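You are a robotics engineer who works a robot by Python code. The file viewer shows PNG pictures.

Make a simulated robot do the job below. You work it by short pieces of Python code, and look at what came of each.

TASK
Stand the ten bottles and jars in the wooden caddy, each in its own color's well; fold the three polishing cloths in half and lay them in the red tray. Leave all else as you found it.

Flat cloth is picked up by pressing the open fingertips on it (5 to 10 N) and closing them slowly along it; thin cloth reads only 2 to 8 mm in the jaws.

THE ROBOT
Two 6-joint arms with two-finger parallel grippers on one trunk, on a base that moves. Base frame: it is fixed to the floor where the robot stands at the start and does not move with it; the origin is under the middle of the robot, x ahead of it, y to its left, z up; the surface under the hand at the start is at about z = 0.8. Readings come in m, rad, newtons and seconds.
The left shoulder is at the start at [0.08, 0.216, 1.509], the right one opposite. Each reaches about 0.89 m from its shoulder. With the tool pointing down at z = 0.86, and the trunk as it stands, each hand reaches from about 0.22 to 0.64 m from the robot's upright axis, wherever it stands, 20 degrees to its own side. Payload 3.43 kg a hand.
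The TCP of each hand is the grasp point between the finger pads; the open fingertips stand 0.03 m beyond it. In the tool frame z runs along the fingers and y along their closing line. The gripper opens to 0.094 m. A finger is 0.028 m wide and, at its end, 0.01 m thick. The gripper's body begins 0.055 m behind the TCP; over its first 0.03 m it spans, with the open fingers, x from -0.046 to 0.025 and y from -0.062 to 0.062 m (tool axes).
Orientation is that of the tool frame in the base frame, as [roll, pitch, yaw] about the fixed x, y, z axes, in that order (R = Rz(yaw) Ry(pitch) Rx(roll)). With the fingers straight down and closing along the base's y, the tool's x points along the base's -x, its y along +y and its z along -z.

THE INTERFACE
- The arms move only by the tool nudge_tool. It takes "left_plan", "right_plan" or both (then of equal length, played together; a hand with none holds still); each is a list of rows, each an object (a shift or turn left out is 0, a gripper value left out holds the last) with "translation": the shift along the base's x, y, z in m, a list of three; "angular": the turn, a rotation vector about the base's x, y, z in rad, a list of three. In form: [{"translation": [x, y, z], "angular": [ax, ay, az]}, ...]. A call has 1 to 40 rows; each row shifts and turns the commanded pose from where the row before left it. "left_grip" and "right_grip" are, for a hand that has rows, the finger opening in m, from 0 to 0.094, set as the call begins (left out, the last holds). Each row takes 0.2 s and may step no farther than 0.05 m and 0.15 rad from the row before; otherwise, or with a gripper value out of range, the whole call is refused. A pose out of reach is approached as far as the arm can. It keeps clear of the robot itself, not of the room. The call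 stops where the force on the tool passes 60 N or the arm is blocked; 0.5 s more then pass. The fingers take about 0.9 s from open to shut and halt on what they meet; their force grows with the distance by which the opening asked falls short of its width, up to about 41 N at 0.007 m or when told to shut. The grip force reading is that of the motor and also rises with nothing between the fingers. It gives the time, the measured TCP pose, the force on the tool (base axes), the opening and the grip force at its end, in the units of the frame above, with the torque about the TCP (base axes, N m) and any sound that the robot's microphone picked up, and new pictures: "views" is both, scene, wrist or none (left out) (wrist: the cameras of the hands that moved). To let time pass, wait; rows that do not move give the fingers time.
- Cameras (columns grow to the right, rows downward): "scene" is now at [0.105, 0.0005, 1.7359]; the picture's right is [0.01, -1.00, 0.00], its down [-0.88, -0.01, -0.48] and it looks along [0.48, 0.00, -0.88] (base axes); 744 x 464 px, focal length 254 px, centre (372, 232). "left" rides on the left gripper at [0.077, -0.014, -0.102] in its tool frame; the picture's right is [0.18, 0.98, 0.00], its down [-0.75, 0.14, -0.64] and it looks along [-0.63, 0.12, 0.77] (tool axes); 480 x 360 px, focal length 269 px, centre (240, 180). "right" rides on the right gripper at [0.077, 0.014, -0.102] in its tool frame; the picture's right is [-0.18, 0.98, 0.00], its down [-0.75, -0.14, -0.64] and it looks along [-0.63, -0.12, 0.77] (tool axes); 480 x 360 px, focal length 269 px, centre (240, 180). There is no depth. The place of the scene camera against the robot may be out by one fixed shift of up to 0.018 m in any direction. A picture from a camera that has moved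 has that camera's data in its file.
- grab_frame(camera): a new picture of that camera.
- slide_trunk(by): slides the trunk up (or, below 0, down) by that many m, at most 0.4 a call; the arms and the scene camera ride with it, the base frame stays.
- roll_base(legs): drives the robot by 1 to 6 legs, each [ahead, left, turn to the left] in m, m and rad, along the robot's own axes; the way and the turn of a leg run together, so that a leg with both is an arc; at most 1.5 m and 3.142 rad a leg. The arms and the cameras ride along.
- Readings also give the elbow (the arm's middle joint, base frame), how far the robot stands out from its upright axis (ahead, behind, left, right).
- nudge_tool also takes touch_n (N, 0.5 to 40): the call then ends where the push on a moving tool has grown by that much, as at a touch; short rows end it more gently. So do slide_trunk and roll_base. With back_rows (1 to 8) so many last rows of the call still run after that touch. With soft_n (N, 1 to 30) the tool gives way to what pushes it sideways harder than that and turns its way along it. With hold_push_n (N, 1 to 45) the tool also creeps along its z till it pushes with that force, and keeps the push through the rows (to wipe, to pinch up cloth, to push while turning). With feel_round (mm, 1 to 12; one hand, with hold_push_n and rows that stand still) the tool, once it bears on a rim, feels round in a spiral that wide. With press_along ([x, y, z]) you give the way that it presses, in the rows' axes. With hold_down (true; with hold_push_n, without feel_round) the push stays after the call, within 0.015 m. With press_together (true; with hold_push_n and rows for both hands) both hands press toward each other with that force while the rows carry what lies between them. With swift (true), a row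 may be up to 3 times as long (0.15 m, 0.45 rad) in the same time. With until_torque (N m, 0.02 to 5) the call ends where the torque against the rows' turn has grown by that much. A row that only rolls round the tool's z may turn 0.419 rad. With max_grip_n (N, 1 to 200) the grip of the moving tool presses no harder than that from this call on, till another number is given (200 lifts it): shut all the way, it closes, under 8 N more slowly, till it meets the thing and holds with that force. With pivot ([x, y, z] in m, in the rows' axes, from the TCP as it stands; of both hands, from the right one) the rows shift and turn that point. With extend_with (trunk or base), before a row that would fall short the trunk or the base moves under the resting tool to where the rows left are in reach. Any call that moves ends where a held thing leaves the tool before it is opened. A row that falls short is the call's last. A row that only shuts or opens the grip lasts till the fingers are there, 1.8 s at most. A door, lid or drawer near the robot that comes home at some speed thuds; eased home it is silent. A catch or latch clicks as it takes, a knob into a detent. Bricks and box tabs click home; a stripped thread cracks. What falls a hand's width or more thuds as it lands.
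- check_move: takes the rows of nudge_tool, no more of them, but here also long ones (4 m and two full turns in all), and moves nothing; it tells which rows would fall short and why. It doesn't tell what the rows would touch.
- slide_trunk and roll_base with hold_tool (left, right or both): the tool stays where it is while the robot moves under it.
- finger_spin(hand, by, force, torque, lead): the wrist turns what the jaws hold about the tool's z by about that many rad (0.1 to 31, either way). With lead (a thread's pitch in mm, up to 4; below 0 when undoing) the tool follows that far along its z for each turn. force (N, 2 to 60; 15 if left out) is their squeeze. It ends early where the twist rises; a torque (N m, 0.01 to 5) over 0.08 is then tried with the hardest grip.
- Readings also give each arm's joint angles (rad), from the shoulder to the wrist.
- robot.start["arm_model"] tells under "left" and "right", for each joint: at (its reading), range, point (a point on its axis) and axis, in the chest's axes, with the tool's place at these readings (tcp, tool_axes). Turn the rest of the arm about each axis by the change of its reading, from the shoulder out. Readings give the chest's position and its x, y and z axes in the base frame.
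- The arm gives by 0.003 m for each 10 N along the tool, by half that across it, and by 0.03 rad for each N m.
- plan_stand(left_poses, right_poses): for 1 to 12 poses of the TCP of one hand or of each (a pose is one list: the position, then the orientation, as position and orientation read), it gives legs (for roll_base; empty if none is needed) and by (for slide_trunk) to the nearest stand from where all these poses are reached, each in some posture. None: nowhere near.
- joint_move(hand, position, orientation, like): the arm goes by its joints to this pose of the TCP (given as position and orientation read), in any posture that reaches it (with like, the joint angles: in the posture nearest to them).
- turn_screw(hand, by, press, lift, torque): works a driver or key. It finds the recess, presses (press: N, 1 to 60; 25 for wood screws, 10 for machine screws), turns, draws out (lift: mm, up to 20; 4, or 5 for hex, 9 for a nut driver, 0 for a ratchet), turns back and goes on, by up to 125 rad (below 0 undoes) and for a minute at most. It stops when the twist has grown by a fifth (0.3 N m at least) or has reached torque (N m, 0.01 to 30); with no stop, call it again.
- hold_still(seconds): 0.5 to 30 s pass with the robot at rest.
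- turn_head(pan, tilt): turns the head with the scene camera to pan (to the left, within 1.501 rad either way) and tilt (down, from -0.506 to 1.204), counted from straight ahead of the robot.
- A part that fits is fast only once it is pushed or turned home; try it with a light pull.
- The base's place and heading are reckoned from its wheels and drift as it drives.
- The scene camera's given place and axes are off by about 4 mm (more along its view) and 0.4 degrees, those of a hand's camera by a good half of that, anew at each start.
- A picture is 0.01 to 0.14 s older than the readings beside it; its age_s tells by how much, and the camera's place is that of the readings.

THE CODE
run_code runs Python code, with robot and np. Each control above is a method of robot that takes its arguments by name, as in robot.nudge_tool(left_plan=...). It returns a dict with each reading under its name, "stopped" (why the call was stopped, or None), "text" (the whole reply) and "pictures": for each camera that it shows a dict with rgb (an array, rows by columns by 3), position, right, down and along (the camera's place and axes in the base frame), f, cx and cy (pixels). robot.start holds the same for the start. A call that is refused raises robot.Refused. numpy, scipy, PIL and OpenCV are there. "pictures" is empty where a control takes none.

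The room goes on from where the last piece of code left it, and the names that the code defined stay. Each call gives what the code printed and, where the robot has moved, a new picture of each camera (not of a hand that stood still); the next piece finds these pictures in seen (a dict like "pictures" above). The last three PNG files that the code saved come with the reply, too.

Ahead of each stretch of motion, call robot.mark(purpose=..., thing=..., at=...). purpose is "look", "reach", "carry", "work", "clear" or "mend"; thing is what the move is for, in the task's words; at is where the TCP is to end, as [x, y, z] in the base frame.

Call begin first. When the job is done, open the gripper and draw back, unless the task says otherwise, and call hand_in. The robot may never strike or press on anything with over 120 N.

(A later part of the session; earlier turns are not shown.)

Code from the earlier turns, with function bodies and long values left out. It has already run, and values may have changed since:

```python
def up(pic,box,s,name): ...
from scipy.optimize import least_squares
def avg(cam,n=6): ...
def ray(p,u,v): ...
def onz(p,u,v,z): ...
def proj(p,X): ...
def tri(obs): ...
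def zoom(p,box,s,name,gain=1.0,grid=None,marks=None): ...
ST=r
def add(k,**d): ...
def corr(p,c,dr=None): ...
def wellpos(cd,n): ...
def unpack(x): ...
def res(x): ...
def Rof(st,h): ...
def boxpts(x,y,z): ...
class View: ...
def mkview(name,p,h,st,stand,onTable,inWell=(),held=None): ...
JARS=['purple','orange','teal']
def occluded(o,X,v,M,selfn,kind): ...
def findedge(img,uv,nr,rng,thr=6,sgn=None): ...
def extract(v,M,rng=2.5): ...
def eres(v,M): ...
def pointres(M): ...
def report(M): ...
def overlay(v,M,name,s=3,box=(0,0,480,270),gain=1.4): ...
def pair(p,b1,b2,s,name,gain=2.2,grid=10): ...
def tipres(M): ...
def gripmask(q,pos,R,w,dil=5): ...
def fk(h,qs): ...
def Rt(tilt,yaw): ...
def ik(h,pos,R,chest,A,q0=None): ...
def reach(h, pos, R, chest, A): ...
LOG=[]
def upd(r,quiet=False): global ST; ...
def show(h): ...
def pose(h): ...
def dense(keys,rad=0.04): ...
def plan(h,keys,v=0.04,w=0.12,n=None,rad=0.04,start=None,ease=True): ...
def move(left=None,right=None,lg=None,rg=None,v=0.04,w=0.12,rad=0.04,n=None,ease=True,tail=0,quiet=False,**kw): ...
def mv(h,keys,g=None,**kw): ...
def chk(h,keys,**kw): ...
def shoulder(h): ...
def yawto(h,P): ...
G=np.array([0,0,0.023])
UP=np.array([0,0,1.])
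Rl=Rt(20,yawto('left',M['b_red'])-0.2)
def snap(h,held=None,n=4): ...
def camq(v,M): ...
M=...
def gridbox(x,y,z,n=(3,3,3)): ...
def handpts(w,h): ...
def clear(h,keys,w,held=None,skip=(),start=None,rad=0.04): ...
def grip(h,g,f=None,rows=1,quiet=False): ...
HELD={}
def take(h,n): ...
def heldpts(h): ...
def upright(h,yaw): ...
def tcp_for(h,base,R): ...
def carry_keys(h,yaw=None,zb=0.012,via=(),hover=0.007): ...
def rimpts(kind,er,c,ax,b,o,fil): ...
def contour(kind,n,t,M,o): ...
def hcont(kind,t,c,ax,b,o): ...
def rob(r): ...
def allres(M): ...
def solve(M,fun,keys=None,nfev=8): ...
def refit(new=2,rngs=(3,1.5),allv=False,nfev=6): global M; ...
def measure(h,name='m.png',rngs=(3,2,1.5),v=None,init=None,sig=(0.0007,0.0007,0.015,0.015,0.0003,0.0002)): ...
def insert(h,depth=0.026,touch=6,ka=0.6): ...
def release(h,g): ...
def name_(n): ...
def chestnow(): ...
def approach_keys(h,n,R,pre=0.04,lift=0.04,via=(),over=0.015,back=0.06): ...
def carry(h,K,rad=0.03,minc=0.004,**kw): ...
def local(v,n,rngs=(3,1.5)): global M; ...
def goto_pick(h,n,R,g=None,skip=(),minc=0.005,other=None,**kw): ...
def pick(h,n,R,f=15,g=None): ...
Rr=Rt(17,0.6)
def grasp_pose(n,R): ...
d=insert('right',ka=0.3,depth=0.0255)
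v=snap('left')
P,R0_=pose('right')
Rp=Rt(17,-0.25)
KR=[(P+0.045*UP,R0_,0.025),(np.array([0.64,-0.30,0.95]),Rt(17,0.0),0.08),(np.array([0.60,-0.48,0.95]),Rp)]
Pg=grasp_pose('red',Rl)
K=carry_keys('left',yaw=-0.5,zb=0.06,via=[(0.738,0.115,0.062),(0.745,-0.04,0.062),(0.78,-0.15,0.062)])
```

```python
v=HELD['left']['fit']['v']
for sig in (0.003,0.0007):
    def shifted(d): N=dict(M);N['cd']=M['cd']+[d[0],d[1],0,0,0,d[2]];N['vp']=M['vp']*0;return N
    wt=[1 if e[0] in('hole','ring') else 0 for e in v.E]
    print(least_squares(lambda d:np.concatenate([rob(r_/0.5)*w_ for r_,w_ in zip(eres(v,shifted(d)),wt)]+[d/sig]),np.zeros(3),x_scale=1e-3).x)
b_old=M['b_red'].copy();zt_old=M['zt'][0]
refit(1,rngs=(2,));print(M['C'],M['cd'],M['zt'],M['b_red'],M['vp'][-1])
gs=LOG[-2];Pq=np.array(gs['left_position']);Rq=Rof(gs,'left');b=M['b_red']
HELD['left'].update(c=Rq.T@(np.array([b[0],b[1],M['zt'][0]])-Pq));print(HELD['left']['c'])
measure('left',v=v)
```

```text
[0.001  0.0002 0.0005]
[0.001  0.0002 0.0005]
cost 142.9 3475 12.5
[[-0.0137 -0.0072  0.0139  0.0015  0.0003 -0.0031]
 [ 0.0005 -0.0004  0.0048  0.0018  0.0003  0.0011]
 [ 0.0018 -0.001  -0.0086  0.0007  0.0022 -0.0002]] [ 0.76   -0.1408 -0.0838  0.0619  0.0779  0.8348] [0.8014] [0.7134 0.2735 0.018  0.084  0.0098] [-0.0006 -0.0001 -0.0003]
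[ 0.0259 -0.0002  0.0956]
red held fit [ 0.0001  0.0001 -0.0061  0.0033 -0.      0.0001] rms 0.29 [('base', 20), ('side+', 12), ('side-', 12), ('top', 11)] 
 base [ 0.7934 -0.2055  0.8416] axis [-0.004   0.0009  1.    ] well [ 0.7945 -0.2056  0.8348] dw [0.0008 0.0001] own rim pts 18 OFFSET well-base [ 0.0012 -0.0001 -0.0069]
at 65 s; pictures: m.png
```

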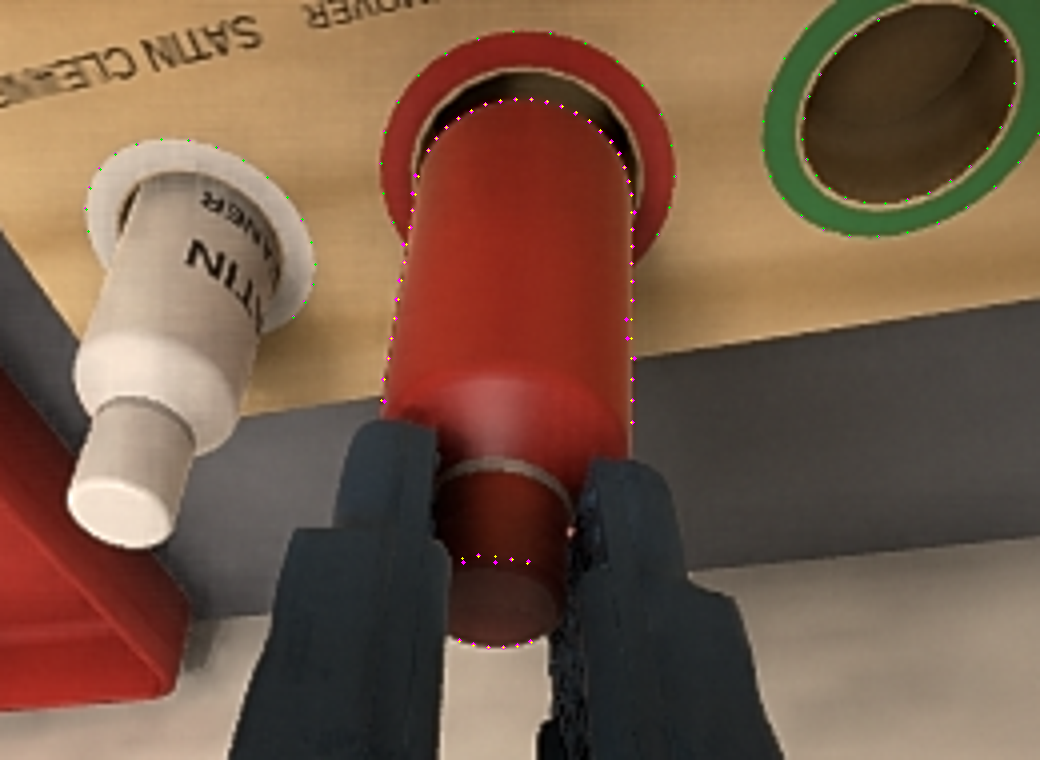

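```python
d=insert('left',ka=0.3,depth=0.0255)
assert d<-0.021
release('left',0.036)
Rl=Rt(20,-0.15)
P,R0_=pose('left')
goto_pick('left','green',Rl,skip=['red'],pre=0.03,lift=0.05,over=0.018,back=0.0,via=[(np.array([0.715,-0.03,0.965]),Rt(20,-0.3),0.08)])
```

```text
t 66.8 stopped None chest [0.1782, -0.0726, 1.3483] []
  left [0.7864, -0.2011, 0.9099] [3.14, 0.356, 2.634] F [2.1, -0.6, 3.4] w 0.0186 g 15.1 q [-0.504, 0.553, 0.0, 1.265, -0.033, -1.466, 0.084]
base rel. well [ 0.0004 -0.0001 -0.0235]
t 67.7 stopped None chest [0.1784, -0.0727, 1.3482] []
  left [0.7867, -0.2012, 0.9076] [-3.14, 0.347, 2.634] F [0.0, -0.5, 0.2] w 0.0356 g 0.1 q [-0.503, 0.559, 0.0, 1.253, -0.028, -1.466, 0.084]
[(('finger', 'white'), 0.0158), (('finger', 'green'), 0.018), (('finger', 'caddy'), 0.0398), (('finger', 'teal'), 0.0453)] [(('finger', 'yellow'), 0.0922), (('finger', 'caddy'), 0.0923), (('finger', 'purple'), 0.1065), (('finger', 'black'), 0.1205)] every row is in reach
t 70.5 stopped None chest [0.1787, -0.0728, 1.3483] []
  left [0.6701, 0.1337, 0.9447] [-3.14, 0.349, 2.997] F [0.3, 0.0, 0.1] w 0.0356 g 0.1 q [0.119, 0.012, 0.0, 2.168, 0.063, -1.834, -0.148]
green moved by [ 0.0005  0.0002  0.0002  0.0002 -0.0001] pts 32 rms 0.4
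at 70 s; pictures: scene, left, v.png
```

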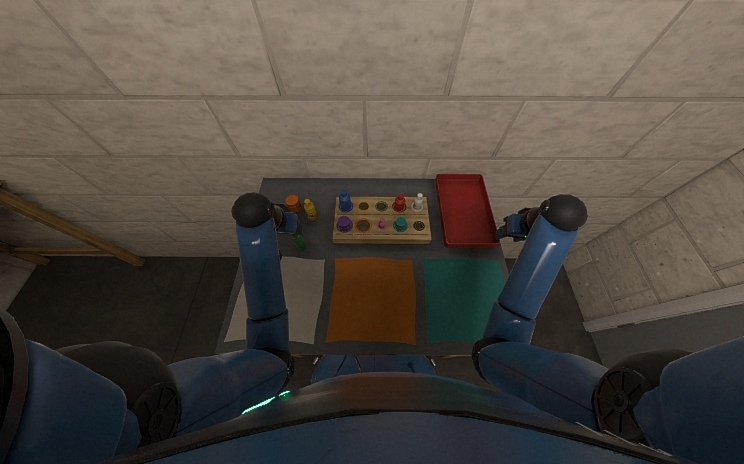

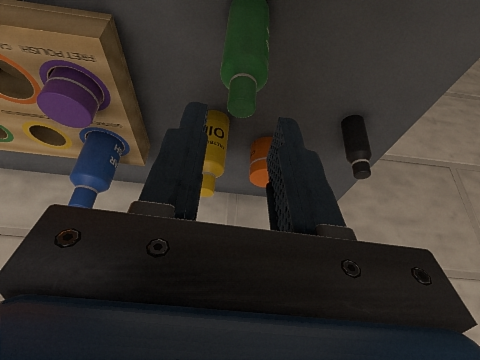

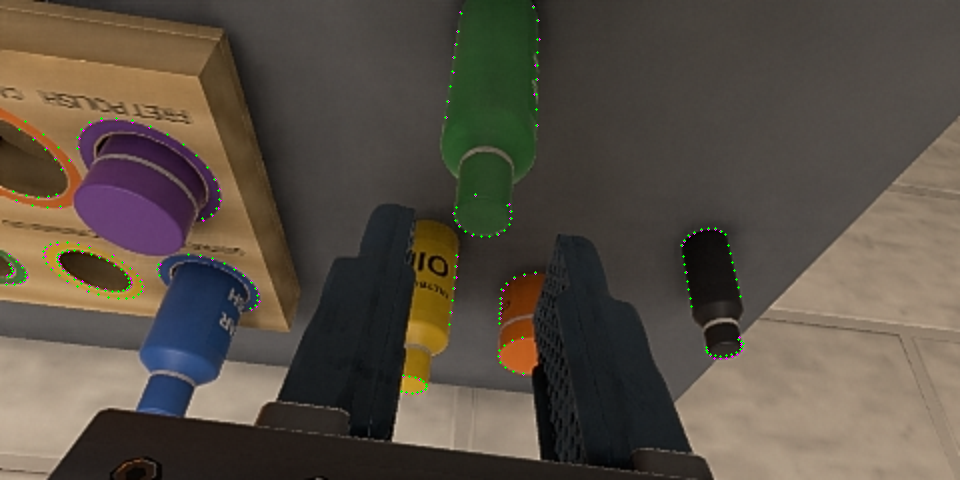

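```python
pick('left','green',Rl,f=16)
K=carry_keys('left',yaw=-0.4,zb=0.045,via=[(0.735,0.0,0.052),(0.76,-0.08,0.05)])
carry('left',K,rad=0.04)
```

```text
t 71.4 stopped None chest [0.1785, -0.0726, 1.3483] []
  left [0.6695, 0.1338, 0.9147] [3.142, 0.349, 2.995] F [-0.2, -0.8, 0.7] w 0.0356 g 0.1 q [0.119, -0.026, 0.0, 2.107, 0.061, -1.737, -0.154]
t 73.0 stopped None chest [0.1786, -0.0727, 1.3483] []
  left [0.6695, 0.1337, 0.9145] [-3.141, 0.351, 2.993] F [0.9, -0.5, 1.2] w 0.0154 g 13.3 q [0.119, -0.028, 0.0, 2.107, 0.061, -1.733, -0.157]
expected width 0.016437629322170542 c [0.0309 0.0001 0.1092]
[(('held', 'caddy'), 0.007), (('held', 'purple'), 0.0239), (('held', 'red'), 0.0296), (('held', 'blue'), 0.0312)] every row is in reach
t 75.8 stopped None chest [0.1784, -0.0722, 1.3483] []
  left [0.7909, -0.1408, 0.955] [3.14, 0.353, 2.738] F [0.1, -0.8, 0.0] w 0.0153 g 13.4 q [-0.417, 0.506, 0.0, 1.492, -0.037, -1.648, 0.094]
green held fit [-0.0003  0.0001  0.0012  0.0002 -0.0001  0.0001] rms 0.32 [('base', 20), ('side+', 12), ('side-', 10), ('top', 6)] 
 base [ 0.7987 -0.144   0.8418] axis [-0.0015 -0.0009  1.    ] well [ 0.7998 -0.1438  0.8348] dw [0.0009 0.0002] own rim pts 14 OFFSET well-base [ 0.0011  0.0002 -0.007 ]
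at 76 s; pictures: scene, left, m.png
```

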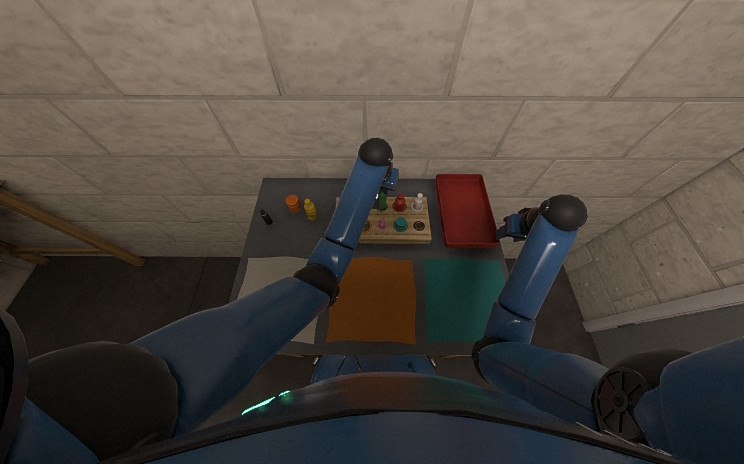

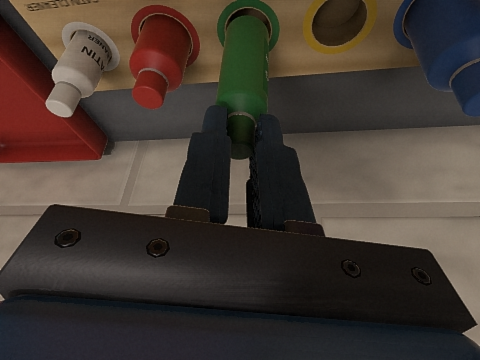

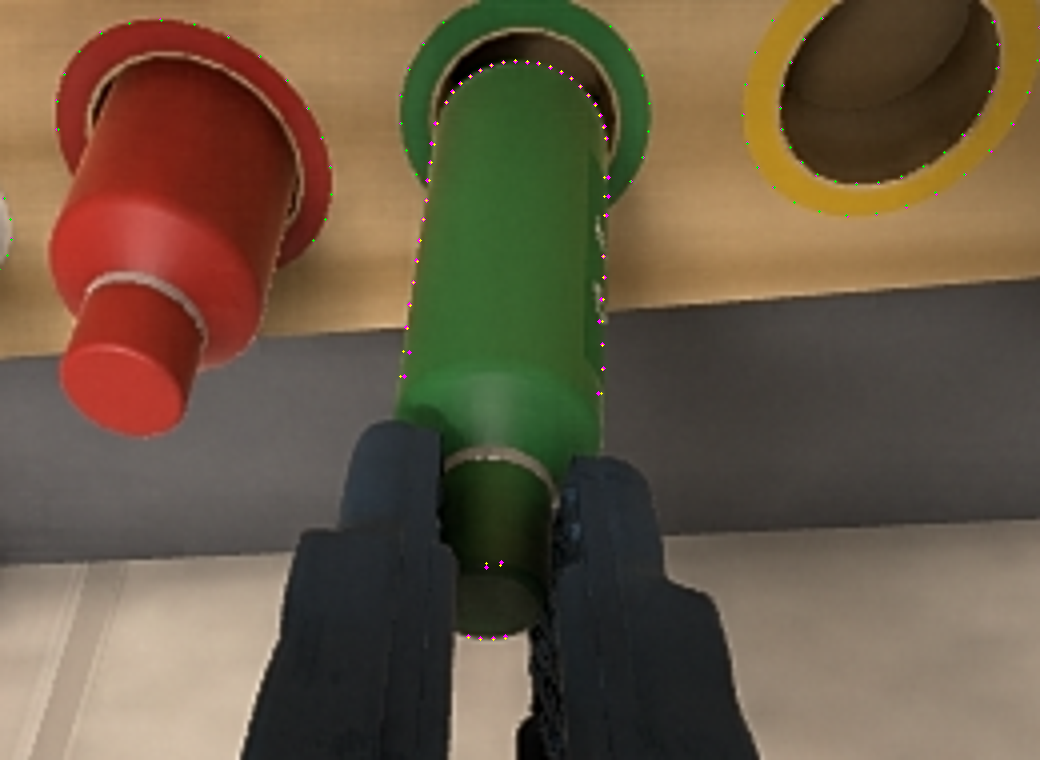

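```python
d=insert('left',ka=0.3,depth=0.0255)
assert d<-0.021
release('left',0.034)
Rl=Rt(17,-0.15)
goto_pick('left','yellow',Rl,skip=['green'],pre=0.03,lift=0.048,over=0.03,back=0.0)
```

```text
t 77.7 stopped None chest [0.178, -0.0726, 1.3483] []
  left [0.7924, -0.1408, 0.9244] [3.14, 0.356, 2.738] F [2.5, -0.5, 1.6] w 0.0153 g 13.1 q [-0.414, 0.485, 0.0, 1.428, -0.037, -1.559, 0.096]
base rel. well [ 0.0007 -0.0003 -0.0235]
t 78.5 stopped None chest [0.1787, -0.0728, 1.3482] []
  left [0.7928, -0.1408, 0.9228] [3.142, 0.356, 2.738] F [2.1, -1.1, -0.1] w 0.0343 g 0.1 q [-0.414, 0.483, 0.0, 1.426, -0.037, -1.555, 0.096]
[(('finger', 'yellow'), 0.0175), (('finger', 'red'), 0.021), (('finger', 'blue'), 0.0233), (('finger', 'caddy'), 0.055)] [(('finger', 'orange'), 0.0439), (('finger', 'blue'), 0.0647), (('finger', 'caddy'), 0.0685), (('body', 'blue'), 0.0731)] every row is in reach
t 80.8 stopped None chest [0.1786, -0.0729, 1.3483] []
  left [0.7901, 0.1013, 0.9392] [3.135, 0.288, 2.993] F [1.5, -0.1, -2.0] w 0.0343 g 0.1 q [0.033, 0.346, 0.0, 1.712, 0.021, -1.77, -0.084]
yellow moved by [0.0009 0.0004 0.     0.0003 0.0001] pts 42 rms 0.27
at 81 s; pictures: scene, left, v.png
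```

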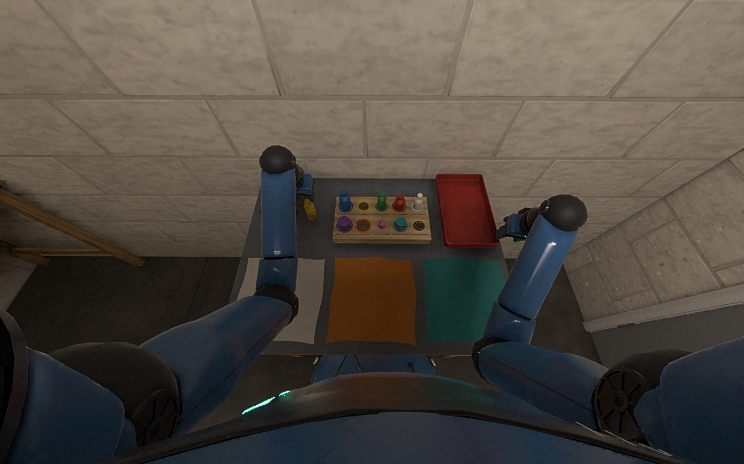

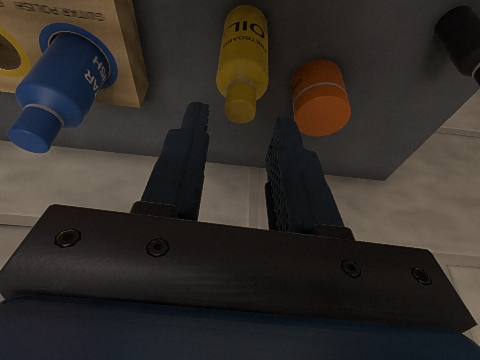

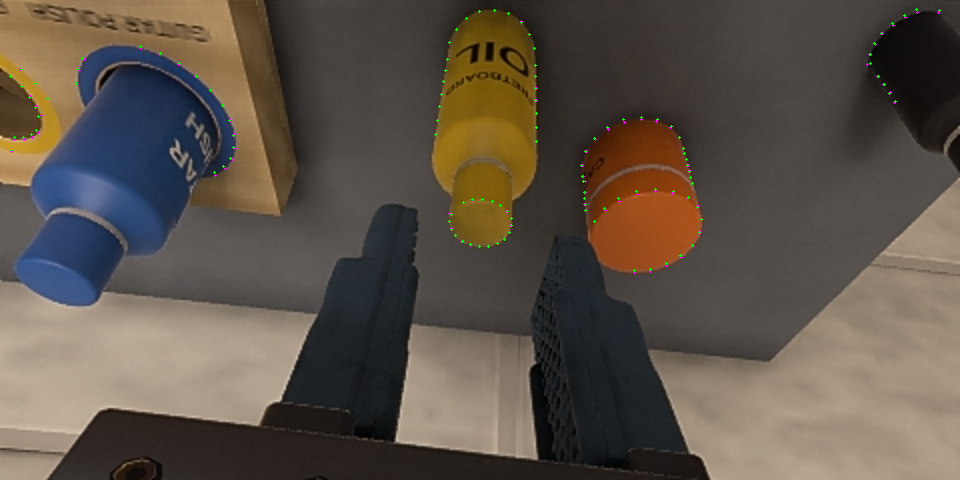

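```python
pick('left','yellow',Rl,f=17)
K=carry_keys('left',yaw=-0.3,zb=0.045,via=[(0.748,0.015,0.05),(0.748,-0.07,0.05)])
carry('left',K,rad=0.03,v=0.035)
```

```text
t 81.7 stopped None chest [0.1786, -0.0726, 1.3483] []
  left [0.7914, 0.1005, 0.9098] [-3.14, 0.297, 2.995] F [-1.1, 0.6, 0.4] w 0.0343 g 0.1 q [0.035, 0.318, 0.0, 1.655, 0.028, -1.677, -0.084]
t 83.1 stopped None chest [0.1783, -0.0728, 1.3483] []
  left [0.7913, 0.1007, 0.9094] [-3.14, 0.297, 2.993] F [0.6, 1.0, 0.7] w 0.0172 g 15.5 q [0.035, 0.318, 0.0, 1.653, 0.03, -1.676, -0.087]
expected width 0.01794678396873461 c [0.0254 0.0001 0.1052]
[(('held', 'caddy'), 0.007), (('held', 'purple'), 0.0227), (('held', 'blue'), 0.026), (('finger', 'blue'), 0.0297)] every row is in reach
t 85.7 stopped None chest [0.1783, -0.0727, 1.3483] []
  left [0.7969, -0.0805, 0.9499] [-3.14, 0.304, 2.841] F [-0.9, 1.8, 0.4] w 0.0172 g 16.1 q [-0.314, 0.475, 0.0, 1.538, -0.03, -1.71, 0.096]
yellow held fit [ 0.0003  0.0001  0.0022 -0.0069  0.     -0.0001] rms 0.29 [('base', 21), ('side+', 12), ('side-', 11), ('top', 11)] 
 base [ 0.804 -0.082  0.842] axis [-0.0045 -0.0049  1.    ] well [ 0.8051 -0.0821  0.8348] dw [0.0011 0.0003] own rim pts 18 OFFSET well-base [ 0.0012 -0.0001 -0.0072]
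at 86 s; pictures: scene, left, m.png
```

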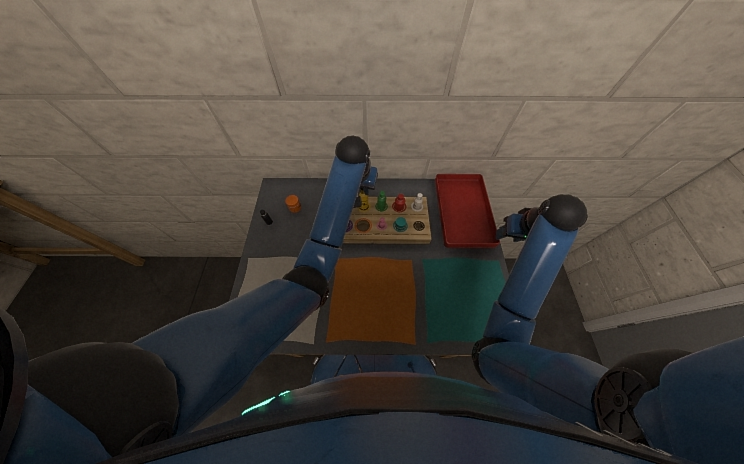

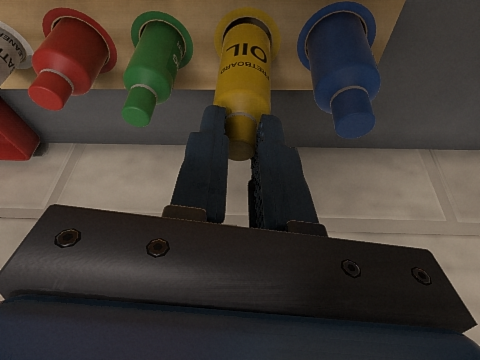

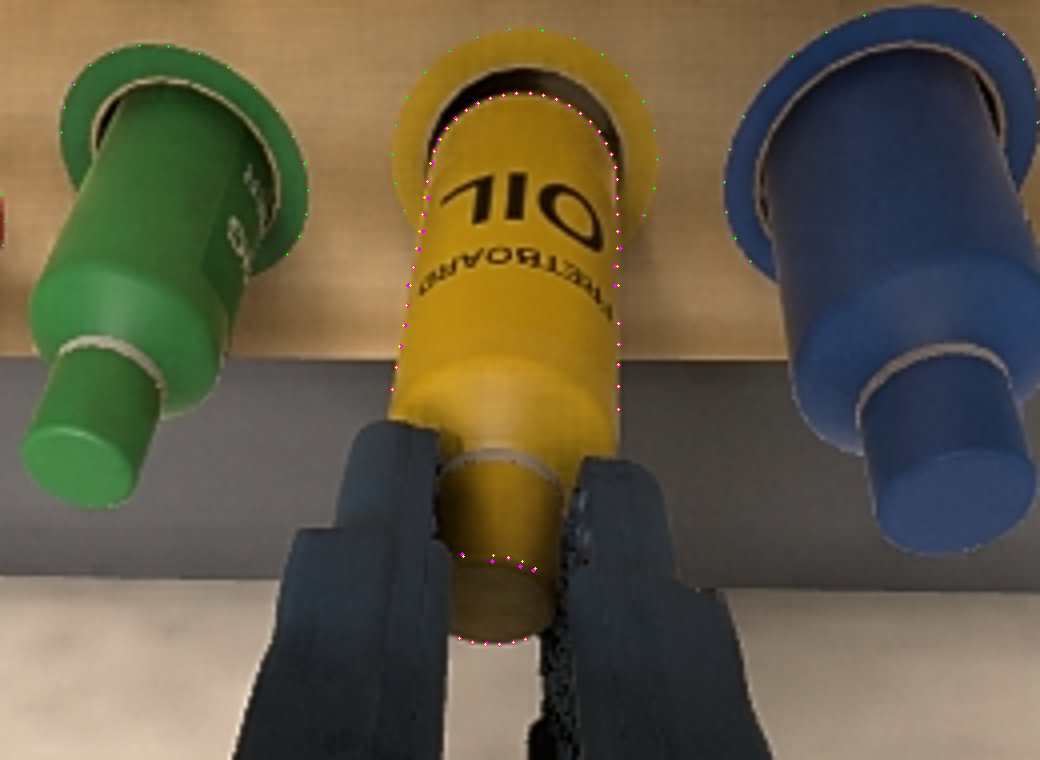

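```python
d=insert('left',ka=0.3,depth=0.0255)
assert d<-0.021
release('left',0.032)
Rl=Rt(17,0.0)
goto_pick('left','black',Rl,skip=['yellow'],pre=0.032,lift=0.058,over=0.03,back=0.015,via=[(np.array([0.785,0.04,0.968]),Rt(17,-0.15),0.06)])
```

```text
t 87.6 stopped None chest [0.1782, -0.0727, 1.3483] []
  left [0.7987, -0.0805, 0.9193] [-3.14, 0.307, 2.843] F [0.2, -0.2, 2.8] w 0.0172 g 15.5 q [-0.312, 0.454, 0.0, 1.473, -0.028, -1.621, 0.098]
base rel. well [ 0.001   0.     -0.0234]
t 88.6 stopped None chest [0.1783, -0.0727, 1.3482] []
  left [0.7988, -0.0805, 0.9169] [-3.136, 0.298, 2.843] F [0.3, 0.4, 0.1] w 0.0322 g 0.0 q [-0.311, 0.457, 0.0, 1.463, -0.024, -1.621, 0.096]
[(('finger', 'blue'), 0.0111), (('finger', 'green'), 0.0165), (('finger', 'black'), 0.0209), (('finger', 'caddy'), 0.0492)] [(('finger', 'orange'), 0.0506), (('body', 'orange'), 0.1048), (('cam', 'orange'), 0.1569), (('body', 'wall'), 0.1865)] every row is in reach
t 91.4 stopped None chest [0.1787, -0.0729, 1.3483] []
  left [0.778, 0.2516, 0.9189] [-3.14, 0.298, 3.136] F [-0.7, -0.5, 1.2] w 0.0322 g 0.0 q [0.351, 0.326, 0.0, 1.672, 0.08, -1.71, -0.244]
black moved by [ 0.0009  0.0003 -0.      0.0004 -0.0002] pts 36 rms 0.47
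at 91 s; pictures: scene, left, v.png
```

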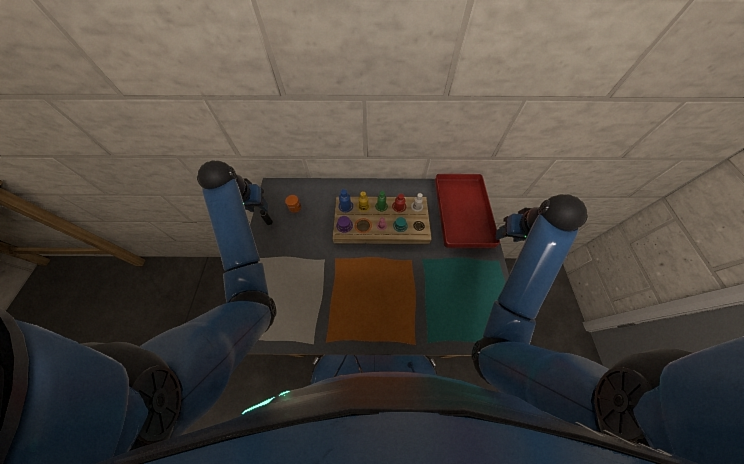

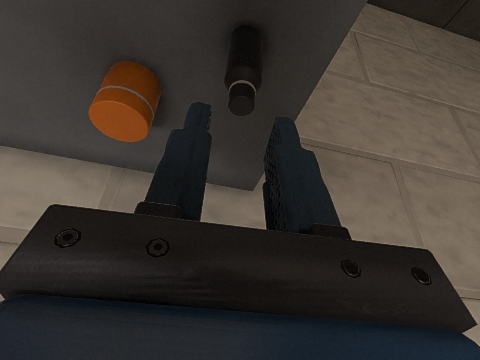

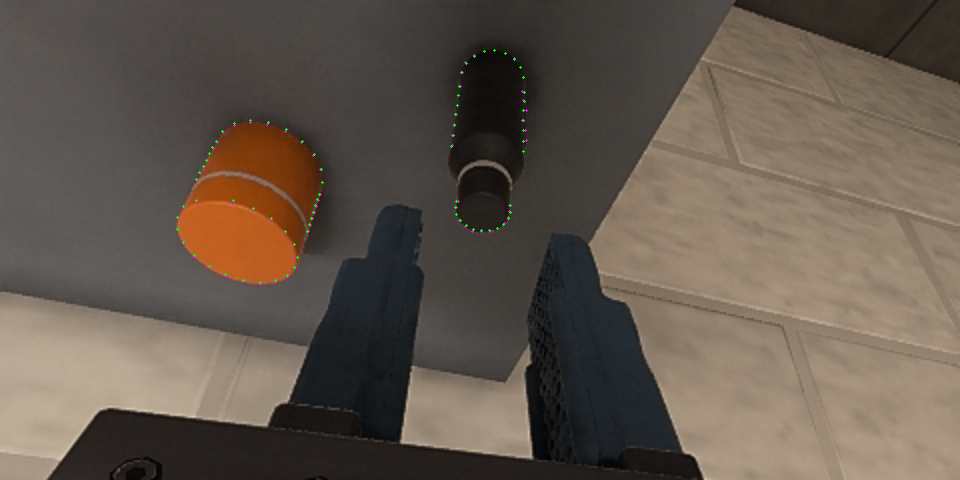

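```python
pick('left','black',Rl,f=15)
K=carry_keys('left',yaw=-0.6,zb=0.058,via=[(0.72,-0.05,0.064)])
carry('left',K,rad=0.04)
```

```text
t 92.4 stopped None chest [0.1786, -0.0726, 1.3483] []
  left [0.7787, 0.2517, 0.8863] [-3.14, 0.298, -3.138] F [0.4, 0.5, -0.7] w 0.0322 g 0.0 q [0.349, 0.305, 0.0, 1.599, 0.075, -1.614, -0.243]
t 94.5 stopped None chest [0.1784, -0.0727, 1.3483] []
  left [0.779, 0.2517, 0.8868] [-3.142, 0.297, -3.138] F [-1.7, 0.6, -0.7] w 0.0147 g 12.2 q [0.347, 0.305, 0.0, 1.599, 0.073, -1.616, -0.241]
expected width 0.016307425370389053 c [ 0.0186 -0.      0.0837]
[(('held', 'caddy'), 0.007), (('held', 'pink'), 0.0209), (('held', 'teal'), 0.0326), (('held', 'purple'), 0.0359)] every row is in reach
t 98.5 stopped None chest [0.1787, -0.0725, 1.3483] []
  left [0.7058, -0.2573, 0.9267] [3.142, 0.298, 2.541] F [0.9, -0.4, -1.8] w 0.0147 g 12.1 q [-0.668, 0.511, 0.0, 1.403, -0.045, -1.621, 0.148]
black held fit [ 0.0003 -0.0004  0.0089 -0.0063  0.0001  0.0001] rms 0.33 [('base', 20), ('side+', 10), ('side-', 11), ('top', 7)] 
 base [ 0.711  -0.2612  0.8414] axis [ 0.0086 -0.0051  1.    ] well [ 0.7116 -0.2606  0.8348] dw [0.0008 0.0002] own rim pts 29 OFFSET well-base [ 0.0006  0.0006 -0.0066]
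at 99 s; pictures: scene, left, m.png
```

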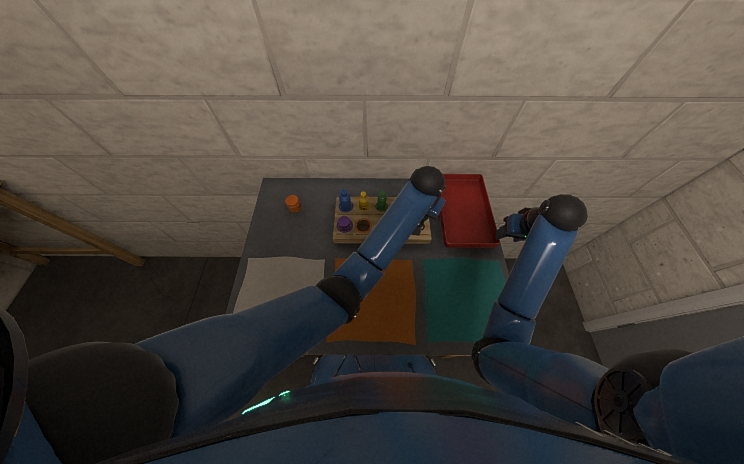

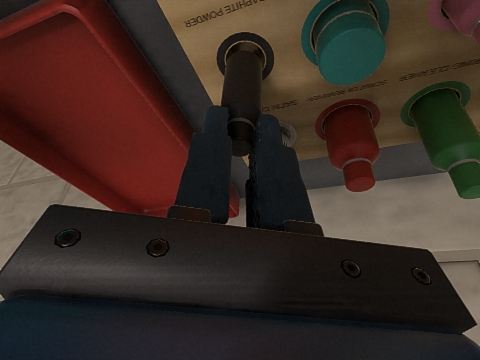

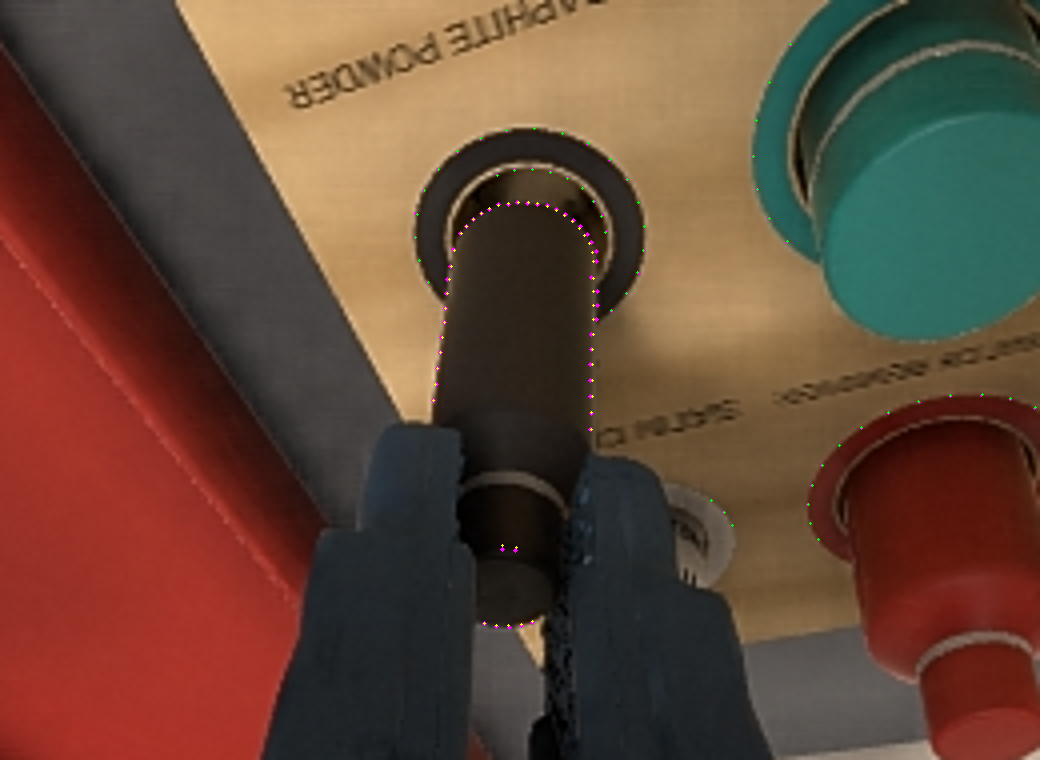

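```python
d=insert('left',ka=0.3,depth=0.0255)
assert d<-0.021
release('left',0.036)
Rl=Rt(13,-0.3)
goto_pick('left','orange',Rl,g=0.062,skip=['black'],pre=0.04,lift=0.05,over=0.03,back=0.05,via=[(np.array([0.715,-0.03,0.95]),Rt(15,-0.4),0.08)])
w=wellpos(M['cd'],'orange');b=M['b_orange']
for yaw in (-0.08,-0.4,-0.7,-0.9,-1.05,-1.2):
    R_=Rt(13,yaw);Pw=np.array([w[0],w[1],w[2]-0.0235+b[3]-0.0055])-R_@G
    print(yaw,clear('left',[(Pw,R_)],0.054,skip=['orange'],start=(Pw+0.05*UP,R_)),np.round(reach('left',Pw+0.06*UP,R_,*chestnow()),3))
```

```text
t 100.7 stopped stopped in row 7 (left hand): the force on the tool changed by as much as was asked; the commanded pose now lies on the row's line, as far along as the tool got chest [0.1784, -0.0727, 1.3482] []
  left [0.7063, -0.2566, 0.8967] [-3.142, 0.297, 2.541] F [0.7, 0.2, 1.5] w 0.0147 g 12.6 q [-0.667, 0.496, 0.0, 1.335, -0.045, -1.536, 0.15]
base rel. well [-0.0001  0.0002 -0.0234]
t 101.5 stopped None chest [0.1785, -0.0727, 1.3483] []
  left [0.7056, -0.2566, 0.8969] [-3.142, 0.297, 2.541] F [0.5, 0.1, 0.3] w 0.0357 g 0.0 q [-0.667, 0.494, 0.0, 1.339, -0.045, -1.538, 0.152]
[(('finger', 'teal'), 0.0063), (('finger', 'orange'), 0.0279), (('finger', 'caddy'), 0.0293), (('finger', 'red'), 0.034)] [(('finger', 'caddy'), 0.1023), (('body', 'blue'), 0.1076), (('body', 'wall'), 0.1093), (('finger', 'blue'), 0.1179)] every row is in reach
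t 105.0 stopped None chest [0.1785, -0.0727, 1.3483] []
  left [0.8359, 0.1669, 0.9043] [3.14, 0.232, 2.843] F [1.6, 0.2, 0.1] w 0.0617 g 0.1 q [0.178, 0.483, 0.0, 1.389, 0.086, -1.658, -0.37]
orange moved by [ 0.001   0.0005  0.0001  0.0002 -0.    ] pts 43 rms 0.28
-0.08 [(('finger', 'purple'), 0.0023), (('finger', 'pink'), 0.0055), (('finger', 'caddy'), 0.0077), (('body', 'blue'), 0.0477)] [0.187 0.154 0.828]
-0.4 [(('finger', 'purple'), 0.0003), (('finger', 'pink'), 0.0065), (('finger', 'caddy'), 0.0077), (('body', 'blue'), 0.0332)] [0.19  0.165 0.814]
-0.7 [(('finger', 'purple'), 0.0003), (('finger', 'caddy'), 0.0077), (('finger', 'pink'), 0.013), (('body', 'blue'), 0.0309)] [0.189 0.159 0.821]
-0.9 [(('finger', 'caddy'), 0.0077), (('finger', 'purple'), 0.0085), (('finger', 'pink'), 0.0195), (('finger', 'yellow'), 0.0256)] [0.185 0.147 0.837]
-1.05 [(('finger', 'caddy'), 0.0077), (('finger', 'purple'), 0.0142), (('finger', 'yellow'), 0.0211), (('finger', 'pink'), 0.0253)] [0.181 0.133 0.854]
-1.2 [(('finger', 'caddy'), 0.0077), (('finger', 'yellow'), 0.0163), (('finger', 'purple'), 0.0186), (('body', 'blue'), 0.0249)] [0.176 0.117 0.874]
at 105 s; pictures: scene, left, v.png
```

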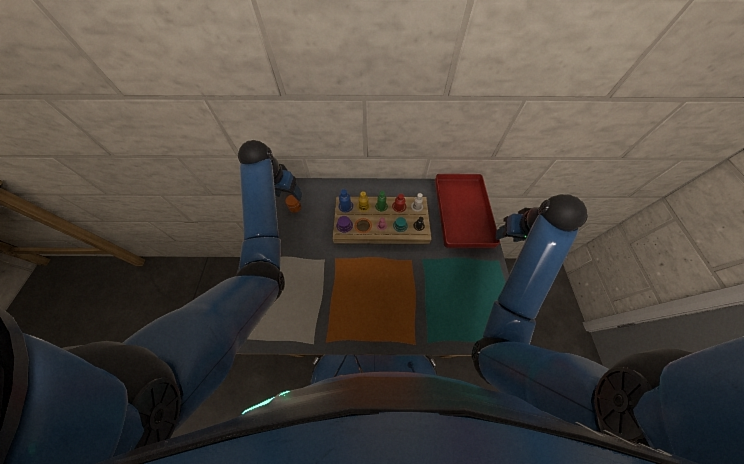

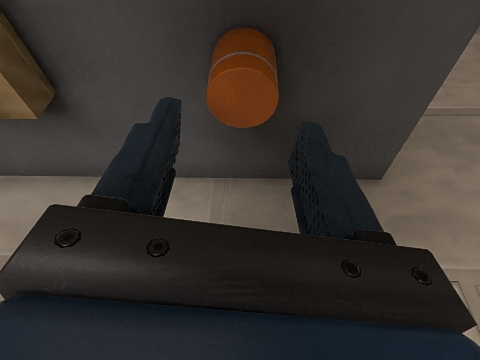

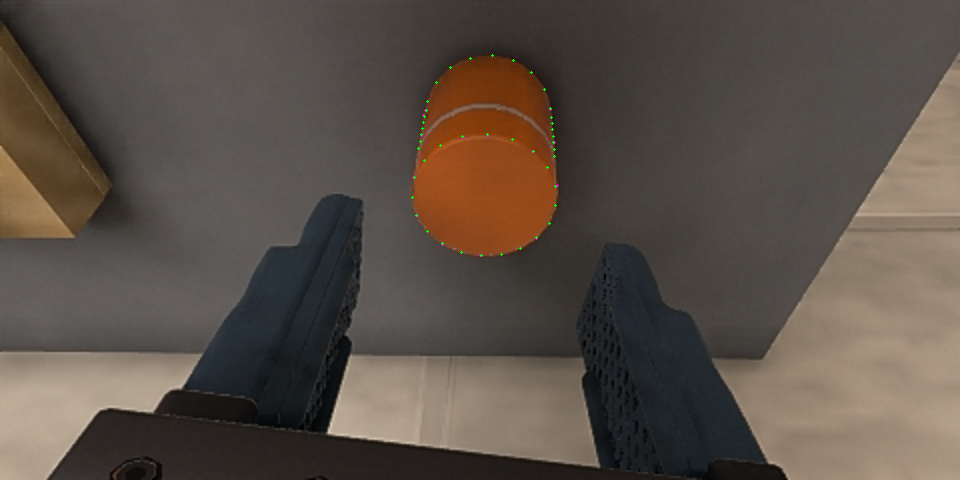

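```python
pick('left','orange',Rl,f=16)
K=carry_keys('left',yaw=-1.1,zb=0.04,via=[(0.73,0.045,0.052)])
K[-2]=(K[-2][0]+0.01*UP,K[-2][1])
carry('left',K,rad=0.03,v=0.035)
```

```text
t 106.1 stopped None chest [0.1787, -0.0727, 1.3483] []
  left [0.836, 0.1669, 0.865] [3.142, 0.229, 2.841] F [1.3, -0.4, 0.7] w 0.0617 g 0.0 q [0.178, 0.469, 0.0, 1.29, 0.086, -1.546, -0.38]
t 107.6 stopped None chest [0.1784, -0.0726, 1.3483] []
  left [0.8367, 0.1669, 0.8657] [3.142, 0.229, 2.841] F [1.5, 1.3, 0.4] w 0.0423 g 14.0 q [0.178, 0.473, 0.0, 1.286, 0.086, -1.546, -0.38]
expected width 0.043538089569164495 c [0.0096 0.     0.0638]
[(('held', 'caddy'), 0.007), (('held', 'purple'), 0.0189), (('finger', 'purple'), 0.0238), (('finger', 'yellow'), 0.0254)] every row is in reach
t 110.6 stopped None chest [0.1786, -0.0725, 1.3483] []
  left [0.7242, -0.0716, 0.9058] [3.138, 0.222, 2.04] F [0.9, -2.1, 0.2] w 0.0423 g 14.8 q [-0.283, 0.323, 0.0, 1.648, 0.148, -1.799, -0.681]
orange held fit [ 0.0004  0.0002  0.0008 -0.0019  0.      0.0001] rms 0.22 [('base', 21), ('side+', 7), ('side-', 12), ('top', 14)] 
 base [ 0.7269 -0.0754  0.8414] axis [ 0.0005 -0.0099  1.    ] well [ 0.7276 -0.075   0.8348] dw [0.0012 0.0009] own rim pts 25 OFFSET well-base [ 0.0006  0.0005 -0.0067]
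at 111 s; pictures: scene, left, m.png
```

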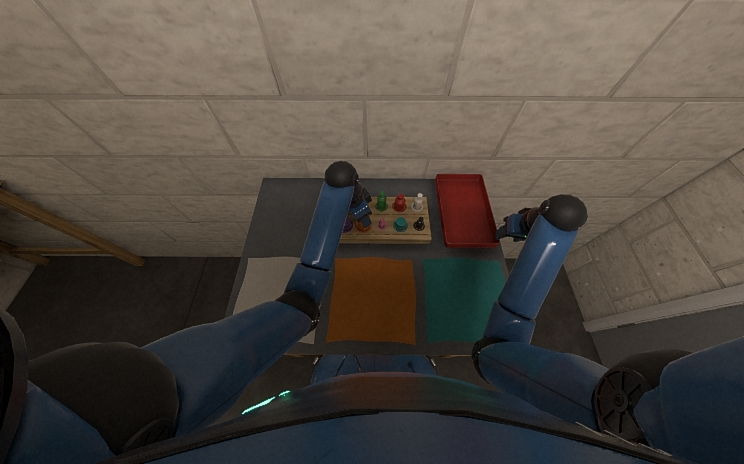

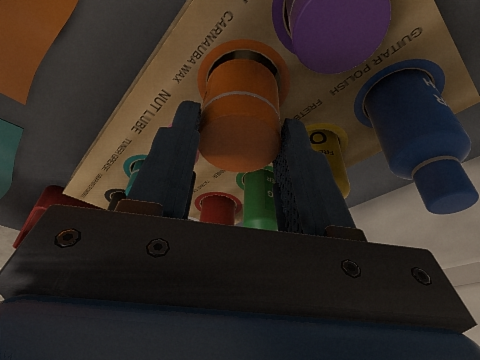

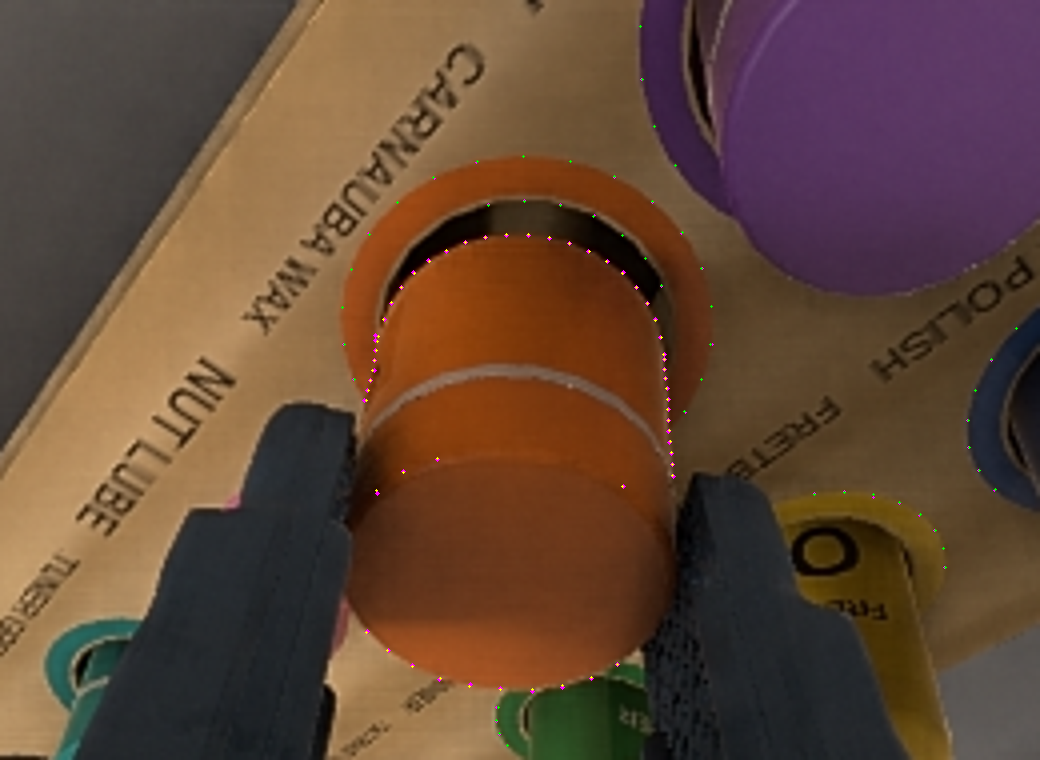

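```python
d=insert('left',ka=0.3,depth=0.0255)
assert d<-0.021
release('left',0.054)
S2=avg('scene');R2=avg('right')
zoom(S2,(210,160,540,370),4,'s1.png',1.6,20)
zoom(R2,(160,0,480,230),4,'r.png',1.6,20)
```

```text
t 112.3 stopped None chest [0.1784, -0.0727, 1.3484] []
  left [0.7251, -0.0705, 0.8757] [-3.142, 0.23, 2.042] F [3.2, -0.2, 5.1] w 0.0423 g 14.3 q [-0.276, 0.302, 0.0, 1.58, 0.155, -1.709, -0.698]
base rel. well [ 0.0003  0.0001 -0.0234]
t 113.5 stopped None chest [0.1787, -0.0727, 1.3482] []
  left [0.725, -0.0705, 0.8751] [-3.14, 0.229, 2.042] F [1.8, -0.1, 1.0] w 0.0545 g 0.0 q [-0.276, 0.302, 0.0, 1.58, 0.155, -1.709, -0.698]
at 114 s; pictures: scene, left, s1.png, r.png
```

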